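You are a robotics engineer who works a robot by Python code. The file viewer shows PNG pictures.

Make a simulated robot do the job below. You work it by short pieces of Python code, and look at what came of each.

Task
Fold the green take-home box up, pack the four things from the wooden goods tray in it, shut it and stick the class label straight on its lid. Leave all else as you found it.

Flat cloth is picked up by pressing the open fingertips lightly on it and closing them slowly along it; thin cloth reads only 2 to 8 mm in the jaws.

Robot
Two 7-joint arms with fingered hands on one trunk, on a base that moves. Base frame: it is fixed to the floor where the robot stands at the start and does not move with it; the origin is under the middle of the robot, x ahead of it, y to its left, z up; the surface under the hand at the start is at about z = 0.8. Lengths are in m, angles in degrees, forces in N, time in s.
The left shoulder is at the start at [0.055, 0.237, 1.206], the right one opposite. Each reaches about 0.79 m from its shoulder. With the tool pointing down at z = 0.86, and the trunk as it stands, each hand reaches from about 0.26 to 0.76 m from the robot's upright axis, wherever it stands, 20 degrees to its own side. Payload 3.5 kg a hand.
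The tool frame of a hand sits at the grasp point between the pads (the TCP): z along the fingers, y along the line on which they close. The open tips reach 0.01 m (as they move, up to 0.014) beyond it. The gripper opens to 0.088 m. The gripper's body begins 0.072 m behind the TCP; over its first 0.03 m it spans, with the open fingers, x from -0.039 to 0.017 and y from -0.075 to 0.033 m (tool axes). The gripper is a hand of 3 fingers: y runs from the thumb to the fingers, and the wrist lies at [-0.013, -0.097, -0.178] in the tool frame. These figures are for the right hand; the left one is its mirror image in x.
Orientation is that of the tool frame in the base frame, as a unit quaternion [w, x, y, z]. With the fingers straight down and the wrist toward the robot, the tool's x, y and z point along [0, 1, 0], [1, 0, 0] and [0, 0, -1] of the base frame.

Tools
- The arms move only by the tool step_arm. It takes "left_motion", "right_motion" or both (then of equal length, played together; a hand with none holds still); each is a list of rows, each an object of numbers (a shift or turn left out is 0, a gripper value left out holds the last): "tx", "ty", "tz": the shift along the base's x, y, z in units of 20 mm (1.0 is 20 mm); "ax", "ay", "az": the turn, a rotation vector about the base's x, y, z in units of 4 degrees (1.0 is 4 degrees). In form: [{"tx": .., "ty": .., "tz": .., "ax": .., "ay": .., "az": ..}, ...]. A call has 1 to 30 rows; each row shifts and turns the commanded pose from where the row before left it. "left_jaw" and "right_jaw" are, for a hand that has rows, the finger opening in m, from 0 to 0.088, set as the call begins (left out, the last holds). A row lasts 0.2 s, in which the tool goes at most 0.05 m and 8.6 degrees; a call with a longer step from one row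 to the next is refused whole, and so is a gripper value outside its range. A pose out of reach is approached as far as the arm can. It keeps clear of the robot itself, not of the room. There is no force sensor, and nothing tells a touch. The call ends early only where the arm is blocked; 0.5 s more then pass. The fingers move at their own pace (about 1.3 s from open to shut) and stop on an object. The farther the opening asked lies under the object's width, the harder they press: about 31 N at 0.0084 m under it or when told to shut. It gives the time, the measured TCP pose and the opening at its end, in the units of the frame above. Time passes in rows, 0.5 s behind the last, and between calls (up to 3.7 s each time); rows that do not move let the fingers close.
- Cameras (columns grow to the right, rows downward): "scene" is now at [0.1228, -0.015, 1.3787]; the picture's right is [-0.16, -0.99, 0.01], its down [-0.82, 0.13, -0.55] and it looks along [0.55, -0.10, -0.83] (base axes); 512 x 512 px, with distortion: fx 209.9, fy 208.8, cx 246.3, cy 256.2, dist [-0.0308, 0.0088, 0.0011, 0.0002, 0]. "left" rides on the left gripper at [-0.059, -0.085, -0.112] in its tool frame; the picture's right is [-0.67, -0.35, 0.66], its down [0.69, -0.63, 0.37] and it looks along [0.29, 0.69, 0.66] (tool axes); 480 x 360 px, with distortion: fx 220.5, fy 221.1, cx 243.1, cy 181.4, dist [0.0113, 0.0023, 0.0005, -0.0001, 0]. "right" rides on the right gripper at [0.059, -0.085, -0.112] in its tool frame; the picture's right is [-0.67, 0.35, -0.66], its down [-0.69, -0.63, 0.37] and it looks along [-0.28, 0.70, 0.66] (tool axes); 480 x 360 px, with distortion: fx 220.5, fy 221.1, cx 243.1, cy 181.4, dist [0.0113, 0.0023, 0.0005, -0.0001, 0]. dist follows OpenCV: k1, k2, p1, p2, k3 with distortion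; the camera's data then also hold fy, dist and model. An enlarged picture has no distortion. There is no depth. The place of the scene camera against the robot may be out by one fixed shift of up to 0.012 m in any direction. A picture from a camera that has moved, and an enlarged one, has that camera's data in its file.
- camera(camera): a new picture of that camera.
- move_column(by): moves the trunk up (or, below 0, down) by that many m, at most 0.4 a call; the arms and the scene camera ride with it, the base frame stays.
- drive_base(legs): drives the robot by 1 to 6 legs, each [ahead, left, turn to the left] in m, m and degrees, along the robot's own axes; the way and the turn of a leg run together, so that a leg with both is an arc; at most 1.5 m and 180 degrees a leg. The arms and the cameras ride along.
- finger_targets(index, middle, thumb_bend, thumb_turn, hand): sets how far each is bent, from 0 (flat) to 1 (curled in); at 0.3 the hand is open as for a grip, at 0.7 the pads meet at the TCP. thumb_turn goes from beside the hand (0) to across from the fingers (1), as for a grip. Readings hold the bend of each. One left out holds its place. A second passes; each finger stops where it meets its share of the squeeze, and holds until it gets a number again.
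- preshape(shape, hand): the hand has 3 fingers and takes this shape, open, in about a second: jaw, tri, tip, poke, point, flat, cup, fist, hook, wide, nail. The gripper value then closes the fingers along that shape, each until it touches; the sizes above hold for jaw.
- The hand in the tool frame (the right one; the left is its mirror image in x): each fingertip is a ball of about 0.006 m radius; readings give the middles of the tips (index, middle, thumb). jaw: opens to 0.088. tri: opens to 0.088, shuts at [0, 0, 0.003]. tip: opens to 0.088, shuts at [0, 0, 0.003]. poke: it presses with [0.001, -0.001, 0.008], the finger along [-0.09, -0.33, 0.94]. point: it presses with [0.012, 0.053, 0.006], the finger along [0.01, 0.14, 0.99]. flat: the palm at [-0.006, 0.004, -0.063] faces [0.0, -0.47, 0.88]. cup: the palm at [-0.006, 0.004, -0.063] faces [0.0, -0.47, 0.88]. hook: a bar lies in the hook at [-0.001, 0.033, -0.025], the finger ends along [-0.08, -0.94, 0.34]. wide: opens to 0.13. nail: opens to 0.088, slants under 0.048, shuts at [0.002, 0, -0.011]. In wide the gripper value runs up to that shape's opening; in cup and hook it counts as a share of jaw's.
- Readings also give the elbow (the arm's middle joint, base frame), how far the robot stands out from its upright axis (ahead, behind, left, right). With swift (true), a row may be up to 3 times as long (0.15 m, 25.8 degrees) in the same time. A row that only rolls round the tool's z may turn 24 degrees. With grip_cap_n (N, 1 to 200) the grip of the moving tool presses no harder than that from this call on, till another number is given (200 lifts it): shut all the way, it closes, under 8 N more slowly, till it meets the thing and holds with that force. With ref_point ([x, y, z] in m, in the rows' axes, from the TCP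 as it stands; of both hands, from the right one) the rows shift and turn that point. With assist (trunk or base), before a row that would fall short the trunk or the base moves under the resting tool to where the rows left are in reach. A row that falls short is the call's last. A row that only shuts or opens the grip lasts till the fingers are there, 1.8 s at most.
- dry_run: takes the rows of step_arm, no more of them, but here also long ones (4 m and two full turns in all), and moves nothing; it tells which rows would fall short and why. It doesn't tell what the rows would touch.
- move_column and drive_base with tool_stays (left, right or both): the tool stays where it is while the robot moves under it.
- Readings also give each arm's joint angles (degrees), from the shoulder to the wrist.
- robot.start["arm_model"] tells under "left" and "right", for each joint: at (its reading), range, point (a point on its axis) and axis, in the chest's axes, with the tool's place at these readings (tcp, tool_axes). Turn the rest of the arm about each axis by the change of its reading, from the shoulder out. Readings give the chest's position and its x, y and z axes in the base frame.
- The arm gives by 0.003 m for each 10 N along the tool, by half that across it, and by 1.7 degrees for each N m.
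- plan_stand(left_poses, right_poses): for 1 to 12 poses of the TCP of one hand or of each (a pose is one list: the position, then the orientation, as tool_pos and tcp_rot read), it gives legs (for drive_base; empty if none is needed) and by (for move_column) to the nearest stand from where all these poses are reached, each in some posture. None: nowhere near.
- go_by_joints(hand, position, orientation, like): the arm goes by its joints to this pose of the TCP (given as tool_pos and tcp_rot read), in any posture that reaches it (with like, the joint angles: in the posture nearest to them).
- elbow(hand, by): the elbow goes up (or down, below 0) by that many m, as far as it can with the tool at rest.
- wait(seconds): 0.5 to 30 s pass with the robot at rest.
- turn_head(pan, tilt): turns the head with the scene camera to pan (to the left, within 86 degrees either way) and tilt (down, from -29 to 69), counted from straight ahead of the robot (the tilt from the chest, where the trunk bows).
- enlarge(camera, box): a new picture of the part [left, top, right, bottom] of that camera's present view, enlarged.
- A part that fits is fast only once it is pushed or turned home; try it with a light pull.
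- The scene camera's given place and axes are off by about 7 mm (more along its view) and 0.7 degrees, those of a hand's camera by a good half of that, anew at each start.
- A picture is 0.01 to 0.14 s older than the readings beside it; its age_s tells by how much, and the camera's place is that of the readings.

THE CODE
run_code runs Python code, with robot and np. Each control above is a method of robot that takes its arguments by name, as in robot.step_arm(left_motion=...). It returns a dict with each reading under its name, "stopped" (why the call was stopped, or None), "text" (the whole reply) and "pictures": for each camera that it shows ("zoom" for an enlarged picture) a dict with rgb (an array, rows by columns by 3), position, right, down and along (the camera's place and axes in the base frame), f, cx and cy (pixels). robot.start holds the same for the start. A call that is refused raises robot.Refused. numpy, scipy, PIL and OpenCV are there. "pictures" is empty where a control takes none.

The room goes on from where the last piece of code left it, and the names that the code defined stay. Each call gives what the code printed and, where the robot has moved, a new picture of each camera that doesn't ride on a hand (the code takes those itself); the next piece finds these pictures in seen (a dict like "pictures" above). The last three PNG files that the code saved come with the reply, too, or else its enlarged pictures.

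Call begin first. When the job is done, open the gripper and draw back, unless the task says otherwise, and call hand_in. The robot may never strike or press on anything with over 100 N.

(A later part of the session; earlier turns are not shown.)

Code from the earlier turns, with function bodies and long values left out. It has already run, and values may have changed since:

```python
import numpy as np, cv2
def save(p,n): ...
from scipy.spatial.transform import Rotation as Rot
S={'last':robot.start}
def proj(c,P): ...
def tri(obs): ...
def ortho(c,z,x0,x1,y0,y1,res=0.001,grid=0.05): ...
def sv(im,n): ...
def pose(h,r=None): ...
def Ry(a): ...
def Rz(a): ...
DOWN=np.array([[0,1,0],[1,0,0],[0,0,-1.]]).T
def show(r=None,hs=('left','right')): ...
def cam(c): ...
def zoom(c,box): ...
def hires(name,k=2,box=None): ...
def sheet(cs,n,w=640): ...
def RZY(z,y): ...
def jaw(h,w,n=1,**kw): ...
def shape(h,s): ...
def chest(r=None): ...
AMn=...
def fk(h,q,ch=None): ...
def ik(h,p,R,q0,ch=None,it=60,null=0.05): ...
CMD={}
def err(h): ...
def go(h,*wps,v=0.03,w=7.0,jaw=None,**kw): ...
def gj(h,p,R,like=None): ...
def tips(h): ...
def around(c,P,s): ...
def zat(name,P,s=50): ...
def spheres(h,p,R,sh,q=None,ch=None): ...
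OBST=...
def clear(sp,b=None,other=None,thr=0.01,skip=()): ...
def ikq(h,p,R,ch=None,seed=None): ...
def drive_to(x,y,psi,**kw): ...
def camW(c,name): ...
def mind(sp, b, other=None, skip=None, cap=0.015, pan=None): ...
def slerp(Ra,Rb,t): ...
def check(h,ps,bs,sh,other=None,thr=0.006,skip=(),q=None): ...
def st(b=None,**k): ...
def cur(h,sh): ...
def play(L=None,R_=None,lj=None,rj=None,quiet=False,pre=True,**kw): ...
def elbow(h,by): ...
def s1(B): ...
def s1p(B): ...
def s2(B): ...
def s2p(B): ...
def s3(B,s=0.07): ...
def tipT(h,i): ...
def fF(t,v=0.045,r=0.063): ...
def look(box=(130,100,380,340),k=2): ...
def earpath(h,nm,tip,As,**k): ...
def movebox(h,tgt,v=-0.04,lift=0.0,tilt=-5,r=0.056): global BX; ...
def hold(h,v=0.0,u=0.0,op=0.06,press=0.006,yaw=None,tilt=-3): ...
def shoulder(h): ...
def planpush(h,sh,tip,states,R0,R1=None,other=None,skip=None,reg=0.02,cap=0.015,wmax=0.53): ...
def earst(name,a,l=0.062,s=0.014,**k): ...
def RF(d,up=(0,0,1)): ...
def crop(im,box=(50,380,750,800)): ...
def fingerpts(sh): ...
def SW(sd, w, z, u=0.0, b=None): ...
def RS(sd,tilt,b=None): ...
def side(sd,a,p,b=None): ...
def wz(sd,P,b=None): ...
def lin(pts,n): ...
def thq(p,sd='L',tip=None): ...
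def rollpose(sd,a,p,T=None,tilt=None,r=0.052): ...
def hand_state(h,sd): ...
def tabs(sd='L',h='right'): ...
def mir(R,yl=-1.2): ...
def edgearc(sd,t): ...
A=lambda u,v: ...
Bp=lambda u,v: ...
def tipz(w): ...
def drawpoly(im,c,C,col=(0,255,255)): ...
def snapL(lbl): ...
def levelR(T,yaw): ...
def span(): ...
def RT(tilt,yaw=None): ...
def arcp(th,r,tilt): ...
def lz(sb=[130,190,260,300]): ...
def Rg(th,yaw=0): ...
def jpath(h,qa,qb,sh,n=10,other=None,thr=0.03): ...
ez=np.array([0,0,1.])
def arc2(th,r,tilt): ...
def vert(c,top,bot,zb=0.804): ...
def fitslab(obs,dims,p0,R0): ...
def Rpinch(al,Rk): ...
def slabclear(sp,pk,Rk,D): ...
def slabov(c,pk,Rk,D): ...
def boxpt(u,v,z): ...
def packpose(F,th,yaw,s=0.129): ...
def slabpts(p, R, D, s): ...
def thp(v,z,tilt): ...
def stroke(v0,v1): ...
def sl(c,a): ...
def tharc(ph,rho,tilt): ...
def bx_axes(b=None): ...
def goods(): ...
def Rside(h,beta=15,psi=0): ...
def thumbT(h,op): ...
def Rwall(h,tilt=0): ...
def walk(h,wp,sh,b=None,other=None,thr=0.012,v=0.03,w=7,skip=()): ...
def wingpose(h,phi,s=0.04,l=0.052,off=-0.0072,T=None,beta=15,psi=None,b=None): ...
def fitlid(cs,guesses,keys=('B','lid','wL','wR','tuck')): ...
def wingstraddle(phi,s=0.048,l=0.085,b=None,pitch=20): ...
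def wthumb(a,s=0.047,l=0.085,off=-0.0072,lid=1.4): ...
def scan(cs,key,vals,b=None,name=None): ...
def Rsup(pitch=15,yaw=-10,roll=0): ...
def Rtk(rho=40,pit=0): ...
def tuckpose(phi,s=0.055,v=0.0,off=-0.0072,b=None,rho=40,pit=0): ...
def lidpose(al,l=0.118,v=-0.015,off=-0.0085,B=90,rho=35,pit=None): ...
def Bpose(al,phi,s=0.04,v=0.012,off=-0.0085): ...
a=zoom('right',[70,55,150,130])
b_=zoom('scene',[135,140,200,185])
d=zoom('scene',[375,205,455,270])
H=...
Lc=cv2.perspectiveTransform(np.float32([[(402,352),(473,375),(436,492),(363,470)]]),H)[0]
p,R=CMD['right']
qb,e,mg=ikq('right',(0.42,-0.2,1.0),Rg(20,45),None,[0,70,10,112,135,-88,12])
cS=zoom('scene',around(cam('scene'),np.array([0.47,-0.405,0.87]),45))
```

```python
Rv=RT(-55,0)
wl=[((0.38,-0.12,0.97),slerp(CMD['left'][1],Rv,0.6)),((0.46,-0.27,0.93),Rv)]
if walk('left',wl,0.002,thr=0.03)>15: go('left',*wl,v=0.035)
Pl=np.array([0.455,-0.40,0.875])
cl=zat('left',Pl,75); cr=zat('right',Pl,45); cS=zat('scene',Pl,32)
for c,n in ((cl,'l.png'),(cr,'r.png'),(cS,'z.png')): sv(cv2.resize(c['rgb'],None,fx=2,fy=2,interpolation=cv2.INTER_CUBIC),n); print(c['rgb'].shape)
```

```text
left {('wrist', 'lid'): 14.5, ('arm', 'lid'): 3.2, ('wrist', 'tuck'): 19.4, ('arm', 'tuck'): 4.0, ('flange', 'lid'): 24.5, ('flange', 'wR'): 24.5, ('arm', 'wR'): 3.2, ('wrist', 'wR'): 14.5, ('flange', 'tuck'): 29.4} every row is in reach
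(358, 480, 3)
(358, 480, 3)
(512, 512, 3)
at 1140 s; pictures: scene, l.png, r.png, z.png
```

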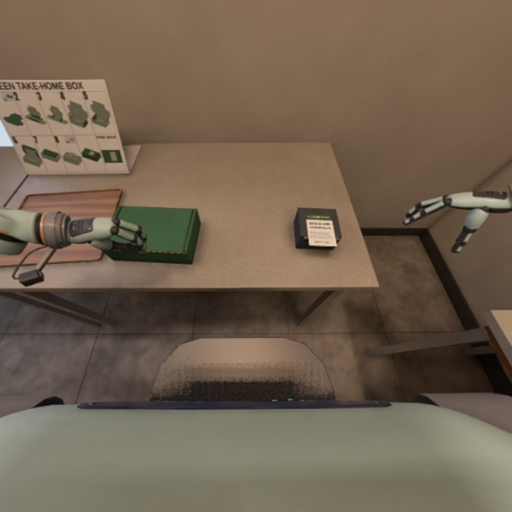

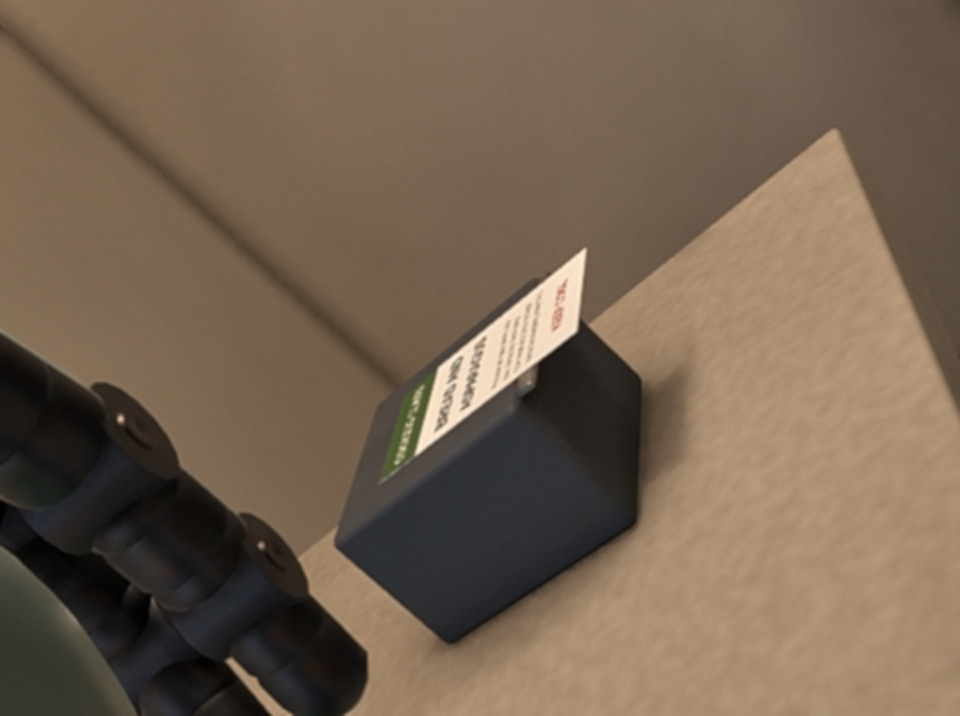

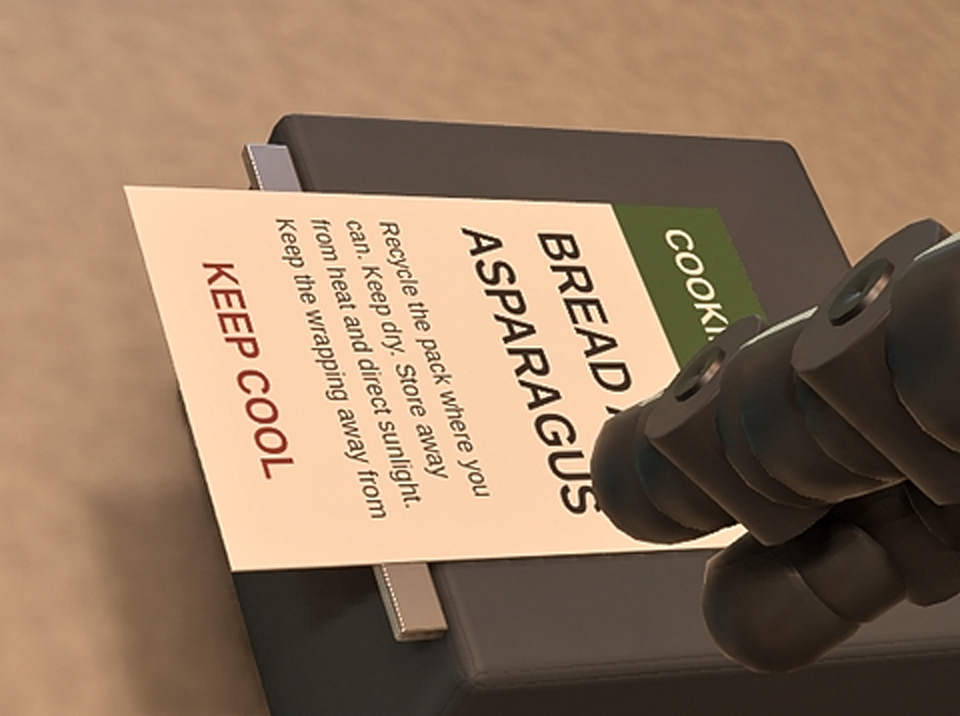

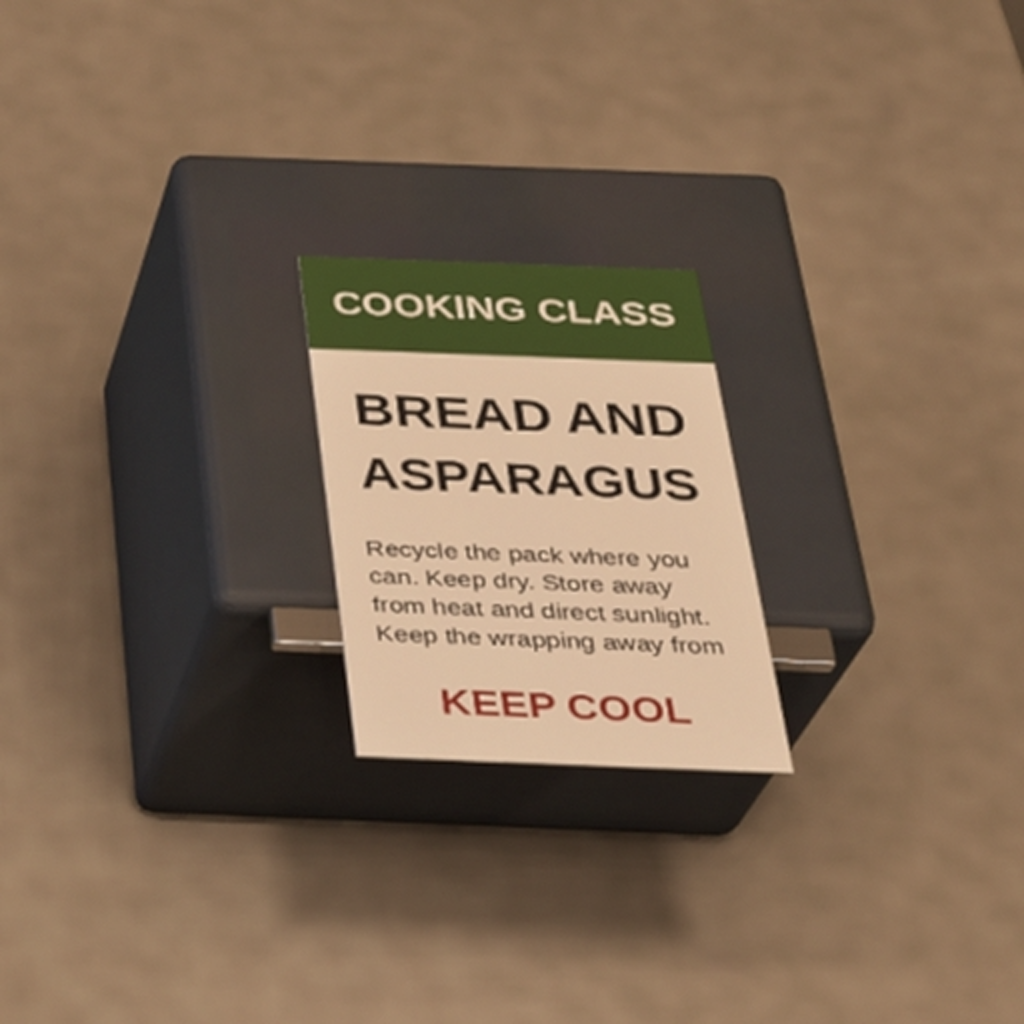

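```python
def t3(*o): P,r=tri([(c,u/2-0.25,v/2-0.25) for c,u,v in o]); print(P.round(4),(r*1000).round(1)); return P
NL=t3((cl,577,332),(cr,124,186),(cS,356,757)); NR=t3((cl,586,247),(cr,232,571),(cS,794,773)); FL=t3((cl,380,482),(cr,717,208),(cS,299,256)); FR=t3((cl,410,391),(cS,695,270))
print('lip');t3((cr,247,146),(cS,273,638));t3((cr,402,633),(cS,835,660))
print('disp');t3((cr,283,116),(cS,218,606),(cl,517,408));t3((cr,472,683),(cS,870,626))
print(np.linalg.norm(NL-NR),np.linalg.norm(NL-FL),np.linalg.norm(NR-FR),np.degrees(np.arctan2(*(FL-NL)[[1,0]])),np.degrees(np.arctan2((NL-NR)[0],(NL-NR)[1])))
```

```text
[ 0.4036 -0.3602  0.8746] [1.  0.9 1.1]
[ 0.3989 -0.4367  0.8752] [0.7 0.6 0.9]
[ 0.5173 -0.3674  0.8752] [0.9 0.8 0.8]
[ 0.5122 -0.4443  0.8746] [1.3 1.3]
lip
[ 0.4283 -0.3502  0.8749] [0.3 0.3]
[ 0.422  -0.4501  0.8755] [0.4 0.4]
disp
[ 0.4377 -0.3417  0.8722] [1.  0.5 1. ]
[ 0.4309 -0.4592  0.8736] [0.1 0.1]
0.07663903184868566 0.11396991411664126 0.11349984525054253 -3.6470903331753 3.4780398153751735
at 1140 s; pictures: none, as the robot has not moved
```

```python
yl=-3.6; Ul=Rz(yl)@np.array([1.,0,0]); Vl=Rz(yl)@np.array([0,1.,0]); NC=(NL+NR)/2; NC[2]=0.875
OBST['disp']=((0.425,-0.467,0.8),(0.55,-0.341,0.875))
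for k in ('stack','salt'): OBST.pop(k,None)
BX=st(B=90,lid=90,tuck=90,wL=90,wR=90,F=89)
def Rlab(yaw,pitch=0,twist=0,thumbtop=True):
    # label frame pitched (far end down) by pitch; hand twisted about the label normal
    Rl_=Rz(yaw)@Ry(pitch); z=Rl_@Rz(twist)@np.array([1.,0,0]); y=Rl_@np.array([0,0,-1. if thumbtop else 1.]); return RZY(z,y)
import itertools
rng=np.random.default_rng(0)
def best(h,P_,R_,ch=None,n=12):
    out=[]
    for i in range(n):
        m=AMn[h]['rng']; q,e,mg=ik(h,np.array(P_),R_,m.mean(1)+(rng.random(7)-0.5)*(m[:,1]-m[:,0])*0.7,ch)
        if e<1e-3: out.append((round(mg),q.round(0),fk(h,q,ch or chest())[2][3].round(2)))
    out.sort(key=lambda t:-t[0]); return out[:2]
print(AMn['right']['rng'], chest())
Pp=NC+Ul*0.007
for h,tw in [('right',0),('right',25),('right',-25),('left',0),('left',-30)]:
    print(h,tw,best(h,Pp,Rlab(yl,0,tw)))
```

```text
[[ -66.  170.]
 [ -23.  147.]
 [-147.  147.]
 [   2.  144.]
 [-164.  164.]
 [-164.  164.]
 [-172.  172.]] (array([-0.0217, -0.174 ,  1.1974]), array([[ 0.9959,  0.0052,  0.09  ],
       [-0.0051,  1.    , -0.0011],
       [-0.09  ,  0.0006,  0.9959]]))
right 0 [(17, array([  -1.,   31.,  -30.,  127.,    8.,  -79., -109.]), array([ 0.01, -0.56,  0.93])), (17, array([   2.,   34.,  -33.,  127.,    8.,  -80., -104.]), array([ 0.02, -0.57,  0.94]))]
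right 25 [(17, array([ 19.,  68., -56., 127.,   8., -48., -97.]), array([ 0.09, -0.68,  1.07])), (17, array([  57.,   73., -102.,  127.,   -7.,  -56.,  -58.]), array([ 0.18, -0.67,  1.15]))]
right -25 [(25, array([   4.,   13.,  -32.,  119.,   -4., -102.,  -89.]), array([ 0.03, -0.47,  0.9 ])), (24, array([  83.,   39., -120.,  120.,   64., -119.,   10.]), array([ 0.32, -0.51,  1.16]))]
left 0 []
left -30 [(20, array([ 70.,  -3., -91.,  78.,  28., -75., -71.]), array([ 0.28, -0.04,  1.06])), (17, array([ 49.,  -6., -72.,  78.,  14., -75., -95.]), array([ 0.22, -0.03,  0.98]))]
at 1140 s; pictures: none, as the robot has not moved
```

```python
TW=10; Rq=Rlab(yl,0,TW)
Pa=np.array([0.40,-0.47,1.0]); Ra=Rlab(yl,-5,20)
qb,e,mg=ikq('right',Pa,Ra,None,[15,60,-50,127,8,-55,-100]); print(qb.round(0),e,mg)
for Pa in [np.array([0.44,-0.47,1.0]),np.array([0.42,-0.55,1.0])]:
    qb,e,mg=ikq('right',Pa,Ra,None,[15,60,-50,127,8,-55,-100]); print(qb.round(0),e,mg)
    jpath('right',np.array(S['last']['right_joint angles']),qb,0.03,n=8,thr=0.06)
```

```text
[  6.  91. -31. 141.  16. -45. -89.] 2.605604073044466e-16 2.762636153837718
[ 20.  88. -40. 135.  22. -44. -94.] 6.815670441697515e-16 9.240007860082272
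   0.0 [ 0.334 -0.561  1.023] [-0.24  0.24 -0.94] {}
   0.1 [ 0.352 -0.572  0.989] [-0.11 -0.03 -0.99] {}
   0.2 [ 0.373 -0.584  0.966] [ 0.08 -0.29 -0.96] {}
   0.4 [ 0.395 -0.592  0.955] [ 0.3  -0.47 -0.83] {}
   0.5 [ 0.417 -0.592  0.956] [ 0.55 -0.54 -0.64] {}
   0.6 [ 0.437 -0.58   0.964] [ 0.77 -0.48 -0.42] {}
   0.8 [ 0.449 -0.554  0.976] [ 0.93 -0.3  -0.2 ] {}
   0.9 [ 0.452 -0.516  0.989] [ 1.   -0.03 -0.03] {}
   1.0 [ 0.44 -0.47  1.  ] [0.96 0.28 0.08] {}
[ -6. 103. -22. 129.  -4. -23. -75.] 8.415009592325067e-16 15.419626912540537
   0.0 [ 0.334 -0.561  1.023] [-0.24  0.24 -0.94] {}
   0.1 [ 0.354 -0.594  0.988] [-0.11 -0.06 -0.99] {}
   0.2 [ 0.374 -0.63   0.97 ] [ 0.05 -0.36 -0.93] {}
   0.4 [ 0.395 -0.66   0.968] [ 0.25 -0.6  -0.76] {}
   0.5 [ 0.417 -0.675  0.978] [ 0.48 -0.71 -0.52] {}
   0.6 [ 0.435 -0.669  0.994] [ 0.71 -0.65 -0.25] {}
   0.8 [ 0.446 -0.643  1.007] [ 0.9  -0.43 -0.04] {}
   0.9 [ 0.442 -0.6    1.01 ] [ 0.99 -0.1   0.08] {}
   1.0 [ 0.42 -0.55  1.  ] [0.96 0.28 0.08] {}
at 1140 s; pictures: none, as the robot has not moved
```

```python
drive_to(-0.06,-0.17,0)
Pa=np.array([0.39,-0.53,1.0]); qb,e,mg=ikq('right',Pa,Ra,None,[5,85,-30,129,0,-35,-85]); print(qb.round(0),mg)
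jpath('right',np.array(S['last']['right_joint angles']),qb,0.088,n=4,thr=0.06)
gj('right',Pa,Ra,qb)
shape('right','jaw'); jaw('right',0.022,grip_cap_n=200)
wr=[(Pp-Ul*0.05+ez*0.04,Rq),(Pp-Ul*0.035,Rq,0.015)]
walk('right',wr+[(Pp,Rq)],0.022,thr=0.02)
```

```text
base [-0.0638 -0.174  -0.4   ] None []
[  9.  99. -34. 129.   8. -27. -86.] 14.82296278352706
   0.0 [ 0.29  -0.56   1.024] [-0.24  0.24 -0.94] {}
   0.2 [ 0.334 -0.608  0.97 ] [ 0.07 -0.32 -0.94] {}
   0.5 [ 0.38 -0.64  0.97] [ 0.52 -0.63 -0.57] {}
   0.8 [ 0.41  -0.611  0.995] [ 0.92 -0.38 -0.11] {}
   1.0 [ 0.39 -0.53  1.  ] [0.96 0.28 0.08] {}
right gj err [-0.8523  0.3367 -0.2   ] [ 0.0375 -0.0763  0.181 ] [] [5.4, 100.9, -31.1, 130.6, 5.0, -26.5, -82.0]
right {('i1', 'disp'): 18.1, ('t2', 'disp'): 16.7, ('m1', 'disp'): 15.9, ('i2', 'disp'): 6.9, ('m2', 'disp'): 8.8} every row is in reach
at 1147 s; pictures: scene
```

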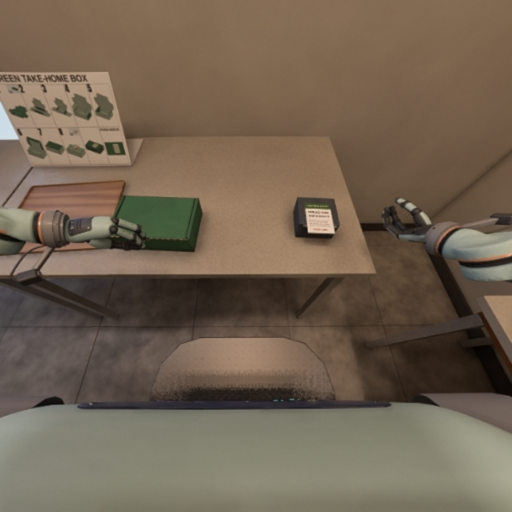

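```python
go('right',*wr,v=0.03); show()
LAB=np.array([NL,NR,FR,FL]); LAB[:,2]=0.875
cr=hires('right',2); cl=zat('left',Pp,50); cS=zat('scene',Pp,35)
def labov(c,Q=None): 
    im=c['rgb'].copy(); drawpoly(im,c,LAB if Q is None else Q)
    for t in tips('right'): u,v=proj(c,t)[0]; cv2.circle(im,(int(u),int(v)),3,(255,0,0),-1)
    return im
sv(sheet([labov(cr),labov(cl),labov(cS)],2,800),'l.png')
```

```text
right at [ 0.3735 -0.396   0.8752] err mm [0.2 0.7 0.2] deg [ 0.2 -0.   0. ] op 0.0204
left [0.2852 0.0408 1.0008] z [ 0.126 -0.484 -0.866] y [ 0.221 -0.837  0.5  ] open 0.0026 jaw elb [0.069 0.346 1.285] j [97.9, 99.7, -124.7, 127.4, 3.9, 35.2, 45.1]
right [ 0.3735 -0.396   0.8752] z [0.994 0.112 0.001] y [ 0.     0.003 -1.   ] open 0.0204 jaw elb [ 0.053 -0.654  1.02 ] j [17.5, 57.7, -52.1, 128.9, 11.7, -72.4, -85.9]
t 1148.9 stopped None chest [-0.0608 -0.1716  1.1957]
at 1149 s; pictures: scene, l.png
```

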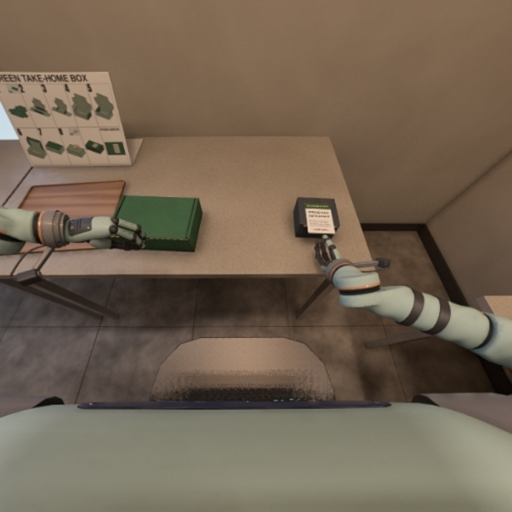

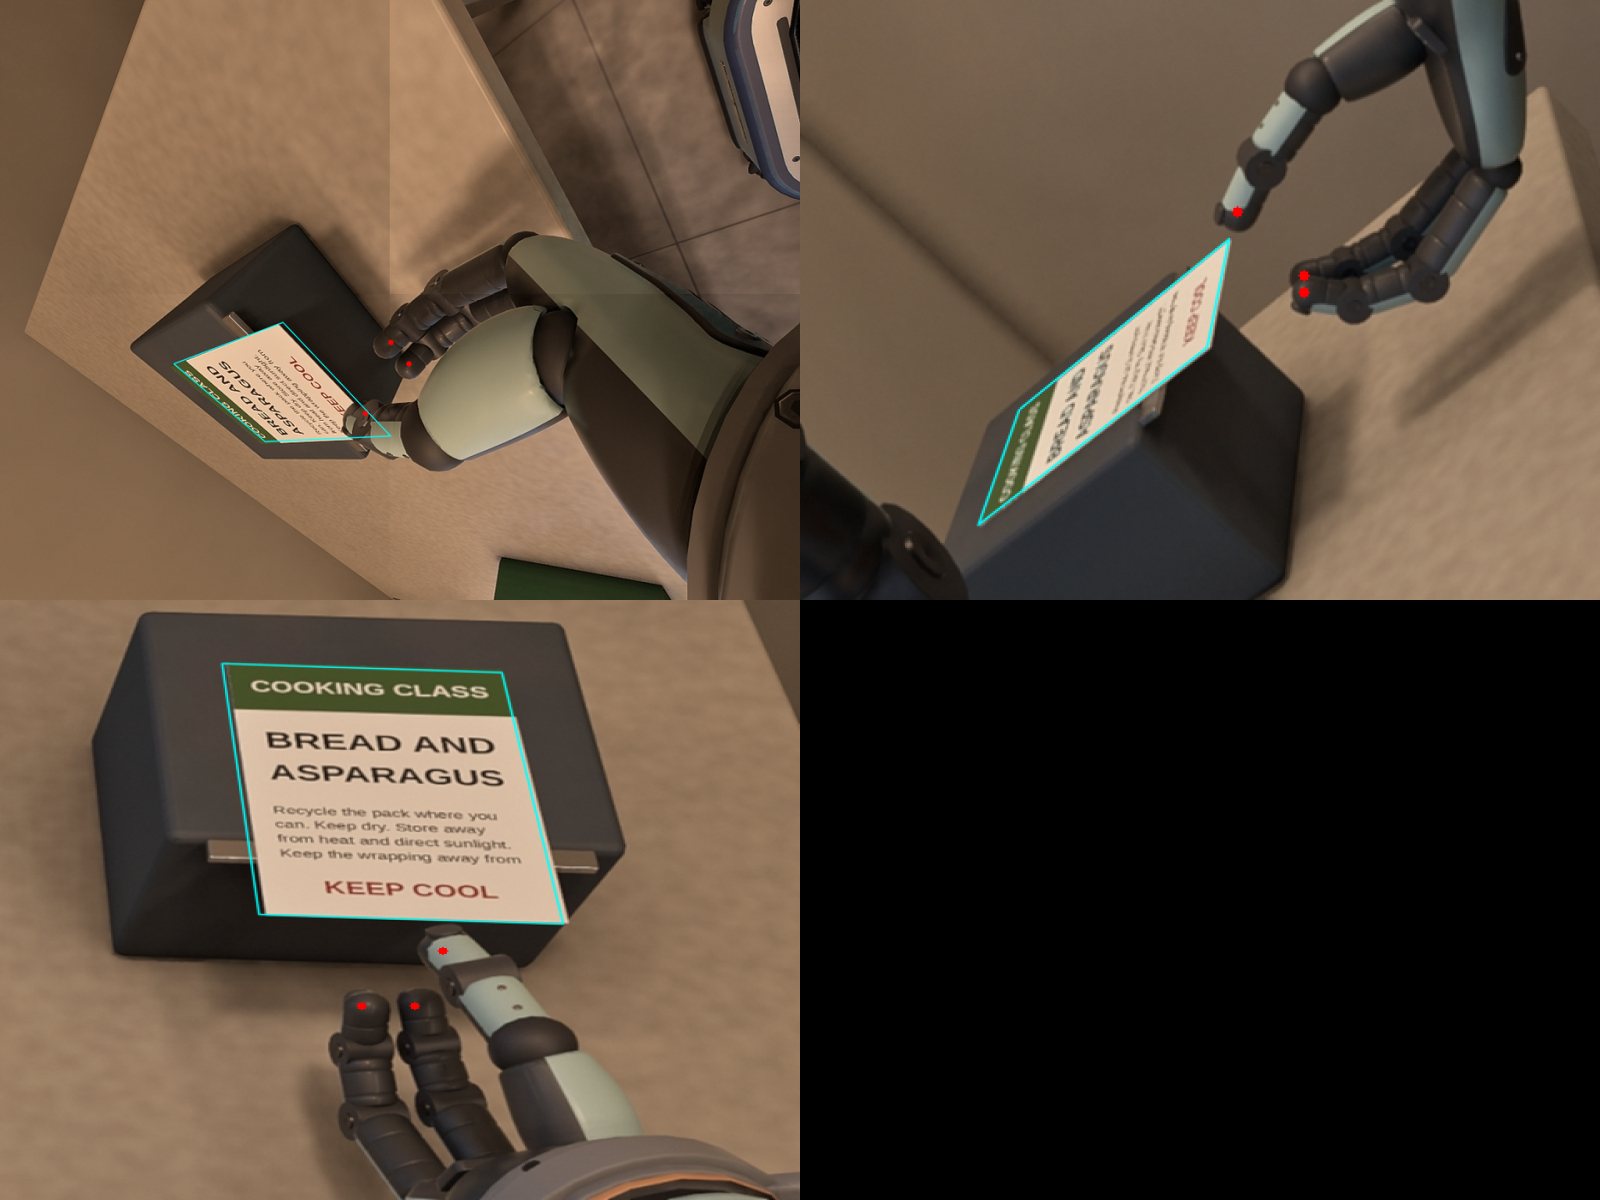

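```python
go('right',(Pp+Ul*0.001,Rq),v=0.008)
c0=zat('left',Pp,50)
r=jaw('right',0.0,n=3); print(r['right_opening'],r['right_fingertips'],r['right_bend'],err('right'))
cr=hires('right',2); cl=zat('left',Pp,50); cS=zat('scene',Pp,35)
sv(sheet([c0,labov(cl),labov(cr),labov(cS)],2,800),'l.png')
```

```text
right at [ 0.4095 -0.3973  0.8759] err mm [0.2 1.7 0.9] deg [ 0.3 -0.  -0.1] op 0.0204
0.0001 [[0.0053, 0.0035, 0.004], [-0.0098, 0.0032, 0.0033], [0.0005, -0.0032, 0.0013]] [0.71, 0.71, 0.72, 1.0] (array([0.0004, 0.0017, 0.001 ]), array([ 0.1794, -0.0253, -0.1998]))
at 1152 s; pictures: scene, l.png
```

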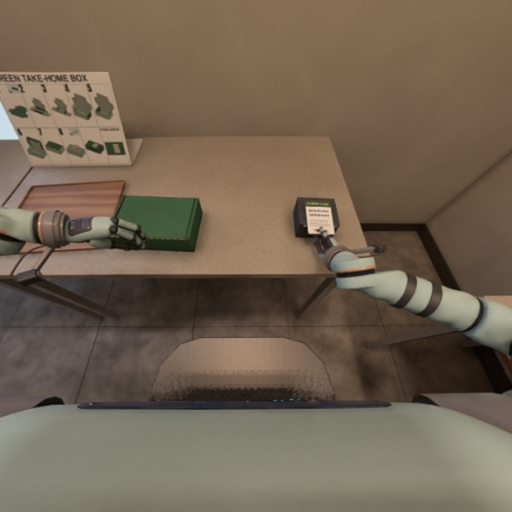

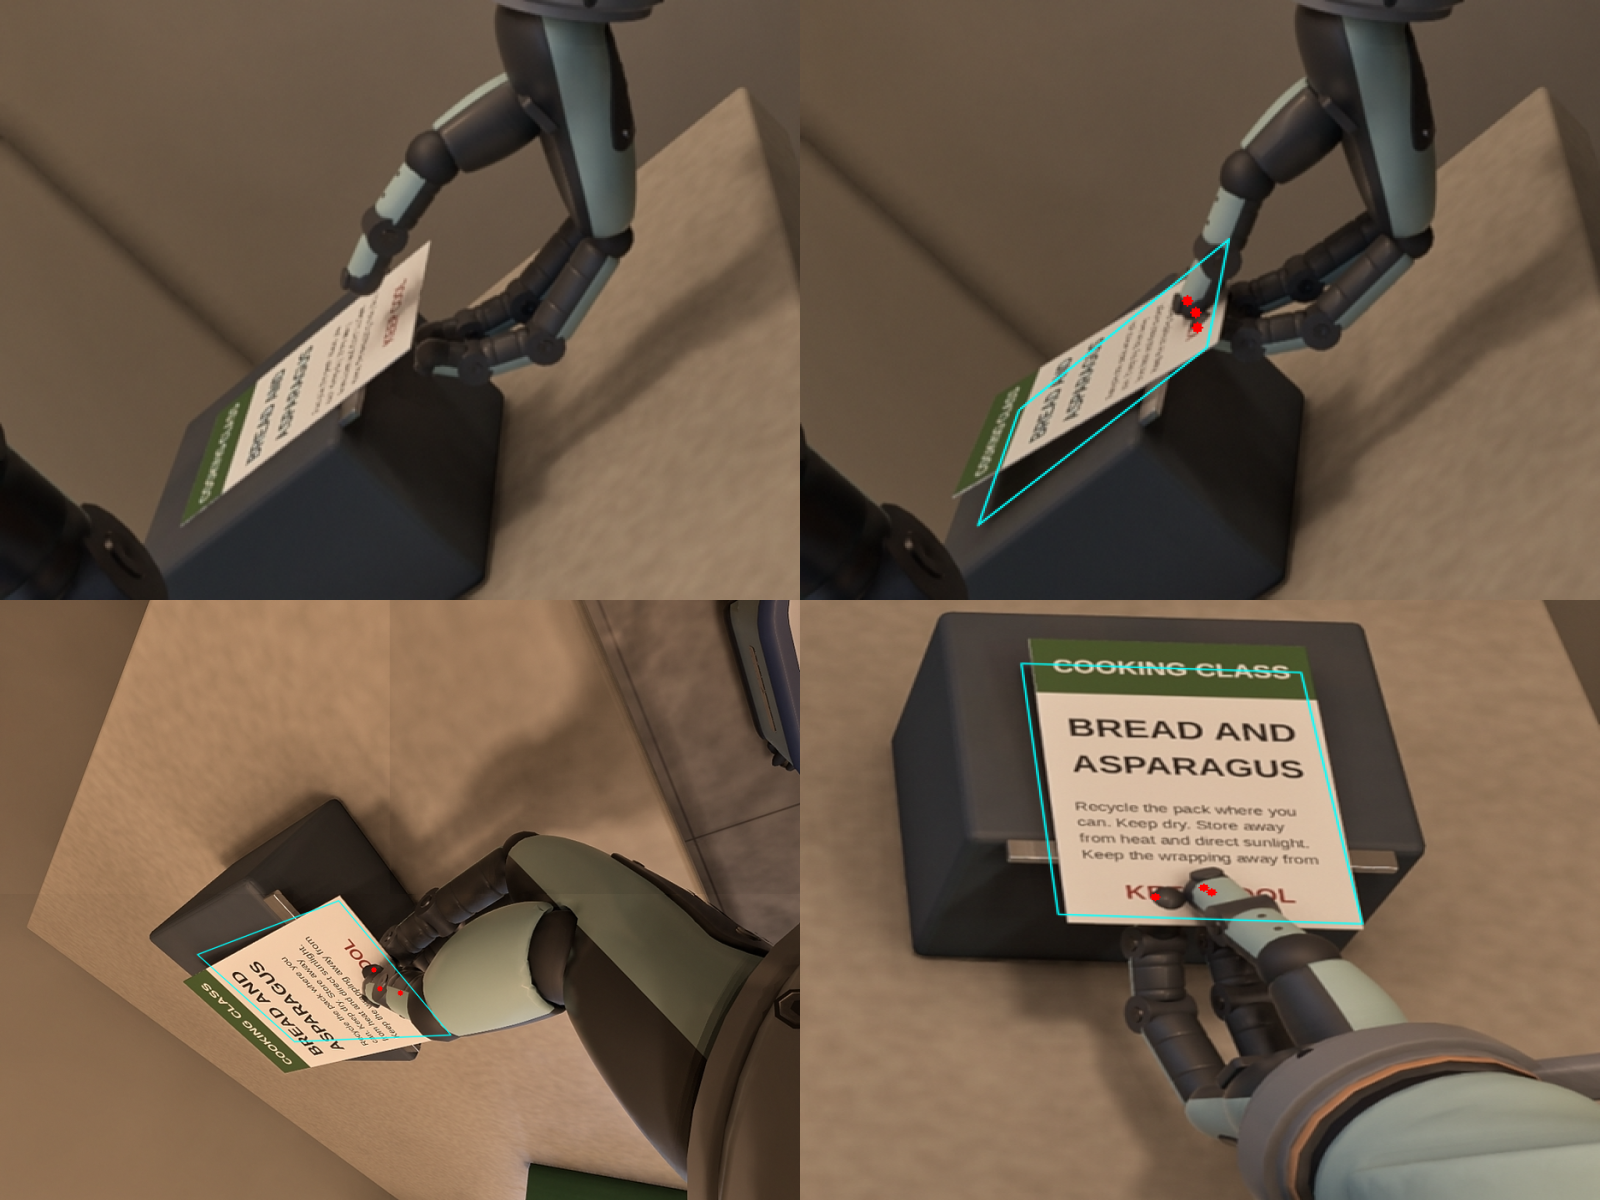

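```python
go('right',(Pp-Ul*0.004+ez*0.012,Rq,0.004),(Pp-Ul*0.01+ez*0.05,Rq,0.012))
Pc=pose('right')[0]+Ul*0.045
cl=zat('left',Pc,50); cS=zat('scene',Pc,28); cr=zat('right',Pc,90)
for c,n in ((cl,'l.png'),(cr,'r.png'),(cS,'z.png')): sv(cv2.resize(c['rgb'],None,fx=2,fy=2,interpolation=cv2.INTER_CUBIC),n)
print(S['last']['right_fingertips'])
```

```text
right at [ 0.3995 -0.3975  0.9251] err mm [1.3 0.7 0.1] deg [ 0.2 -0.   0. ] op 0.0001
[[0.0053, 0.0035, 0.004], [-0.0098, 0.0032, 0.0033], [0.0005, -0.0032, 0.0013]]
at 1155 s; pictures: scene, l.png, r.png, z.png
```

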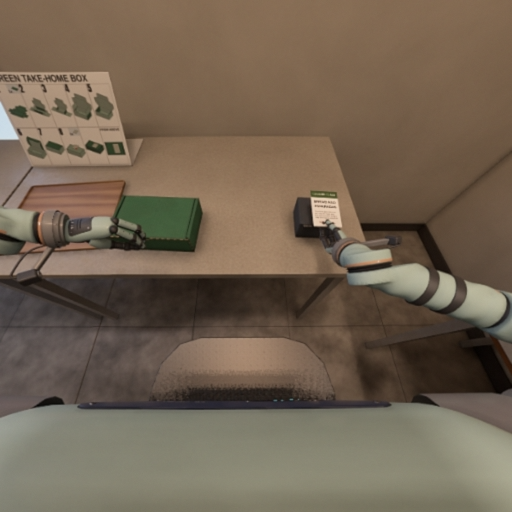

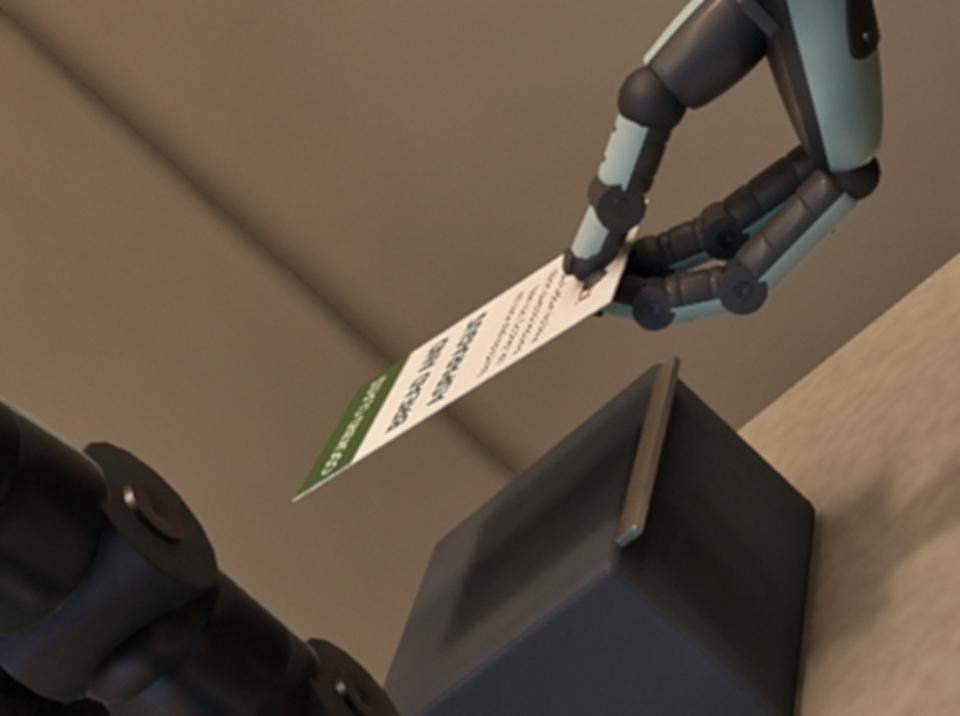

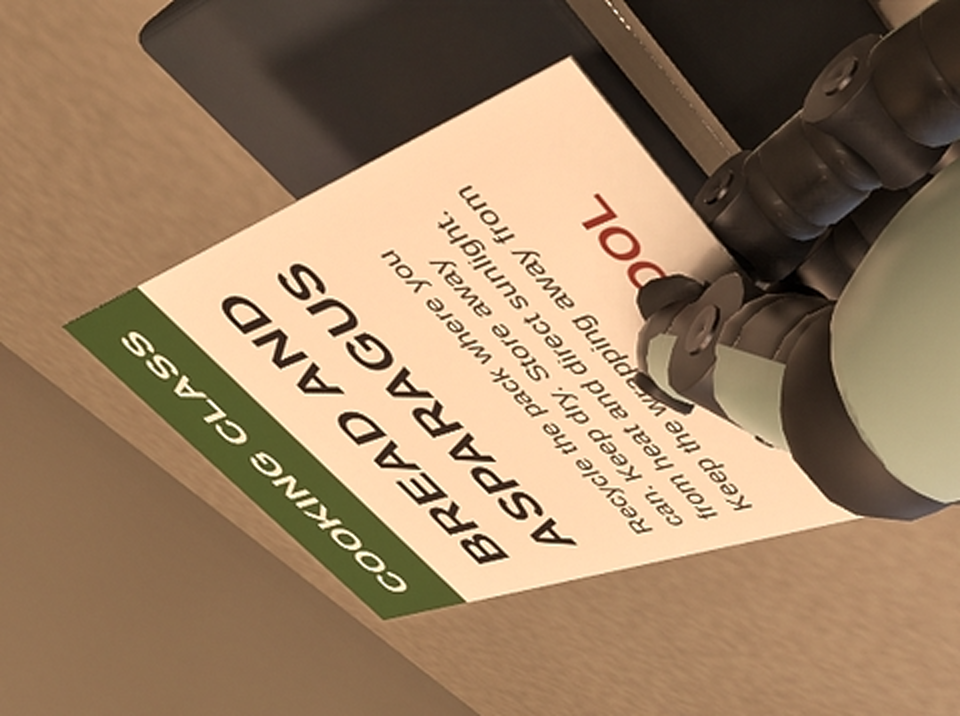

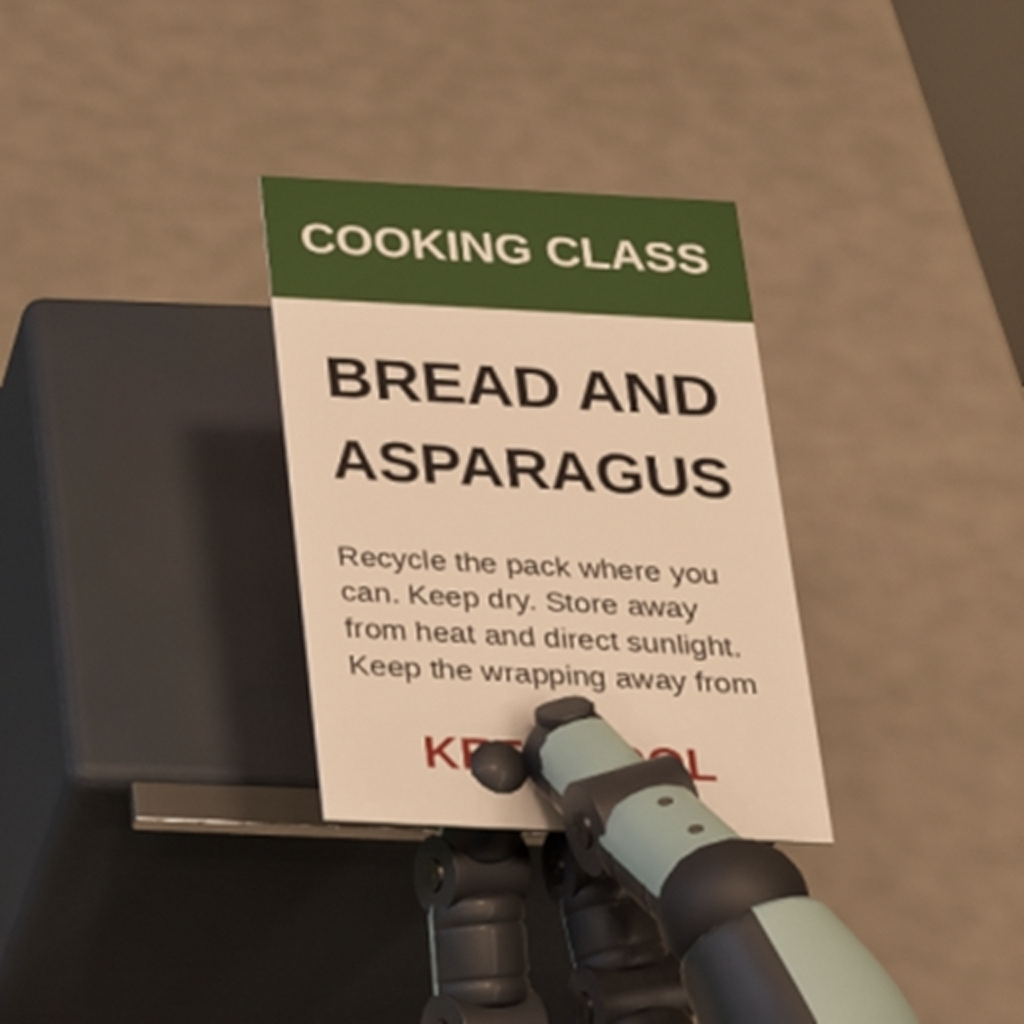

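```python
DL=np.array([0.114,0.076,0.0])
h2=lambda L:[(c,s,u/2-0.25,v/2-0.25) for c,s,u,v in L]
obs=h2([(cl,(1,1,0),294,500),(cl,(1,-1,0),361,383),(cl,(-1,1,0),609,303),(cr,(-1,-1,0),572,57),(cr,(1,-1,0),63,326),(cr,(1,1,0),384,619),(cS,(1,1,0),261,176),(cS,(1,-1,0),736,202),(cS,(-1,1,0),323,820),(cS,(-1,-1,0),833,842)])
pl_,Rl_=fitslab(obs,DL,Pc,Rz(yl)@Ry(-10)); print(pl_,Rot.from_matrix(Rl_).as_euler('ZYX',degrees=True))
p,R=pose('right'); LH=(R.T@(pl_-p),R.T@Rl_); print(LH)
crRef=cr
go('right',((0.38,-0.40,0.99),Rlab(yl,8,TW)),v=0.015,w=4)
show()
```

```text
res mm [-0.7 -1.  -1.8 -0.4 -0.4 -1.2 -0.  -0.7 -0.2 -0.9  0.2 -1.9 -0.8  0.4 -0.3 -0.2 -1.1  0.1 -0.6  0.1]
[ 0.4446 -0.4007  0.9314] [-2.2486 -8.7413  2.185 ]
(array([ 0.0081, -0.0063,  0.0444]), array([[ 0.1487, -0.9888,  0.0118],
       [-0.1517, -0.0345, -0.9878],
       [ 0.9772,  0.1451, -0.1551]]))
right at [ 0.3814 -0.3977  0.99  ] err mm [1.4 2.3 0. ] deg [0.2 0.1 0. ] op 0.0001
left [0.285  0.0407 1.0008] z [ 0.126 -0.484 -0.866] y [ 0.221 -0.837  0.5  ] open 0.0026 jaw elb [0.069 0.346 1.285] j [97.8, 99.7, -124.7, 127.4, 3.9, 35.2, 45.0]
right [ 0.3814 -0.3977  0.99  ] z [ 0.984  0.113 -0.139] y [-0.141  0.012 -0.99 ] open 0.0001 jaw elb [ 0.105 -0.67   1.097] j [32.9, 68.3, -41.9, 142.4, 53.9, -91.2, -83.0]
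t 1156.2 stopped None chest [-0.0608 -0.1717  1.1957]
at 1156 s; pictures: scene
```

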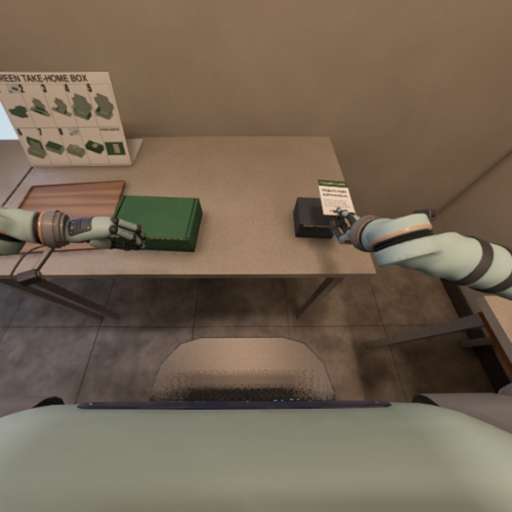

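```python
ZL=0.8765
def labpose(incl,gap=0.0,du=0.0,dv=0.0,dyaw=0.0,b=None):
    b=b or BX; Rb_=Rz(b['yaw']); Rl=Rz(b['yaw']+dyaw)@Ry(incl)
    far=np.array([b['x'],b['y'],0])+Rb_@np.array([0.057+du,-0.0196+dv,0])+ez*(ZL+gap)
    c=far-Rl[:,0]*0.057; Rt=Rl@LH[1].T; return c-Rt@LH[0],Rt
for incl in [6,8,10,12,14]:
    P_,R_=labpose(incl); print(incl,P_.round(3),clear(spheres('right',P_,R_,0.0),BX,None,0.012))
P_,R_=labpose(11)
ch0=chest()
for bx_,by_ in [(-0.03,0.12),(-0.03,0.2),(0.0,0.1),(-0.06,0.2)]:
    ch=(np.array([bx_,by_,ch0[0][2]]),ch0[1])
    q,e,mg=ik('right',P_,R_,S['last']['right_joint angles'],ch); print(bx_,by_,'R',q.round(0),round(e,4),round(mg),fk('right',q,ch)[2][3].round(2))
    q,e,mg=ik('left',boxpt(0.05,-0.0196,0.886),RT(-15,0),[30,55,-40,110,120,-65,-45],ch); print('      L',q.round(0),round(e,4),round(mg))
```

```text
6 [0.424 0.081 0.888] {('i1', 'F'): -0.6, ('i0', 'F'): -5.4, ('m1', 'F'): -2.8, ('m0', 'F'): -7.6, ('i1', 'lid'): -5.2, ('i0', 'lid'): -5.9, ('t2', 'lid'): 11.3, ('m1', 'lid'): -5.2, ('i2', 'lid'): -2.6, ('m0', 'lid'): -0.2, ('m2', 'lid'): -6.3, ('i1', 'tuck'): -4.7, ('i0', 'tuck'): -5.9, ('m1', 'tuck'): -7.6, ('m0', 'tuck'): -5.6}
8 [0.425 0.081 0.891] {('i1', 'F'): 2.4, ('i0', 'F'): -0.7, ('m1', 'F'): -2.9, ('m0', 'F'): -7.8, ('i1', 'lid'): -0.7, ('i0', 'lid'): -1.6, ('m1', 'lid'): -7.7, ('i2', 'lid'): 1.2, ('m0', 'lid'): -4.1, ('m2', 'lid'): -3.9, ('i1', 'tuck'): -0.4, ('i0', 'tuck'): -1.6, ('m1', 'tuck'): -7.8, ('m0', 'tuck'): -5.4}
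10 [0.425 0.081 0.895] {('i1', 'F'): 6.3, ('i0', 'F'): 3.9, ('m1', 'F'): -2.3, ('m0', 'F'): -6.8, ('i1', 'lid'): 3.8, ('i0', 'lid'): 3.0, ('m1', 'lid'): -6.0, ('i2', 'lid'): 5.0, ('m0', 'lid'): -5.1, ('m2', 'lid'): -0.0, ('i1', 'tuck'): 4.1, ('i0', 'tuck'): 3.0, ('m1', 'tuck'): -6.0, ('m0', 'tuck'): -5.1}
12 [0.426 0.081 0.898] {('i1', 'F'): 10.5, ('i0', 'F'): 8.5, ('m1', 'F'): 0.8, ('m0', 'F'): -2.2, ('i1', 'lid'): 7.7, ('i0', 'lid'): 7.6, ('m1', 'lid'): -1.4, ('i2', 'lid'): 8.8, ('m0', 'lid'): -1.9, ('m2', 'lid'): 3.8, ('i1', 'tuck'): 8.6, ('i0', 'tuck'): 7.6, ('m1', 'tuck'): -1.4, ('m0', 'tuck'): -1.9}
14 [0.427 0.081 0.902] {('m1', 'F'): 4.9, ('m0', 'F'): 2.5, ('i1', 'lid'): 11.5, ('m1', 'lid'): 3.2, ('m0', 'lid'): 2.4, ('m2', 'lid'): 7.6, ('m1', 'tuck'): 3.2, ('m0', 'tuck'): 2.4}
-0.03 0.12 R [  57.   31.  -71.  115.   60. -109.  -60.] 0.0 29 [ 0.27 -0.21  1.04]
      L [ 59.  12. -33.  53. 107. -79. -43.] 0.0 35
-0.03 0.2 R [  49.   44.  -64.  123.   57. -103.  -70.] 0.0 21 [ 0.23 -0.2   1.05]
      L [ 68.   1. -34.  35. 104. -72. -49.] 0.0 24
0.0 0.1 R [  59.   27.  -75.  117.   63. -115.  -51.] 0.0 27 [ 0.3  -0.21  1.05]
      L [ 54.  19. -37.  68. 107. -76. -37.] 0.0 42
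-0.06 0.2 R [ 51.  43. -63. 117.  58. -98. -75.] 0.0 27 [ 0.2  -0.19  1.05]
      L [ 83.  -7. -19.   2. 105. -72. -69.] 0.0146 0
at 1156 s; pictures: none, as the robot has not moved
```

```python
drive_to(-0.01,0.11,0); show()
cS=look((190,180,320,280),k=2); save(cS,'z.png')
sv(ortho(cS,0.876,0.36,0.58,-0.06,0.26,res=0.00025,grid=0),'o.png')
cr=zat('right',pose('right')[0]+pose('right')[1]@LH[0],90)
p,R=pose('right'); Q=np.array([p+R@(LH[0]+LH[1]@(np.array([a,b_,0])*DL/2)) for a,b_ in [(-1,1),(-1,-1),(1,-1),(1,1)]])
sv(cv2.resize(drawpoly(cr['rgb'].copy(),cr,Q),None,fx=2,fy=2),'r.png')
```

```text
base [-0.0056  0.1096 -0.3   ] None []
left [0.3385 0.3244 0.9997] z [ 0.126 -0.484 -0.866] y [ 0.221 -0.837  0.5  ] open 0.0026 jaw elb [0.123 0.628 1.284] j [97.9, 99.7, -124.7, 127.4, 3.9, 35.2, 45.0]
right [ 0.433  -0.1138  0.9893] z [ 0.984  0.112 -0.139] y [-0.14   0.008 -0.99 ] open 0.0001 jaw elb [ 0.157 -0.387  1.098] j [32.9, 68.3, -42.0, 142.3, 53.8, -91.3, -83.1]
t 1158.8 stopped None chest [-0.0082  0.1133  1.1956]
at 1159 s; pictures: scene, z.png, o.png, r.png
```

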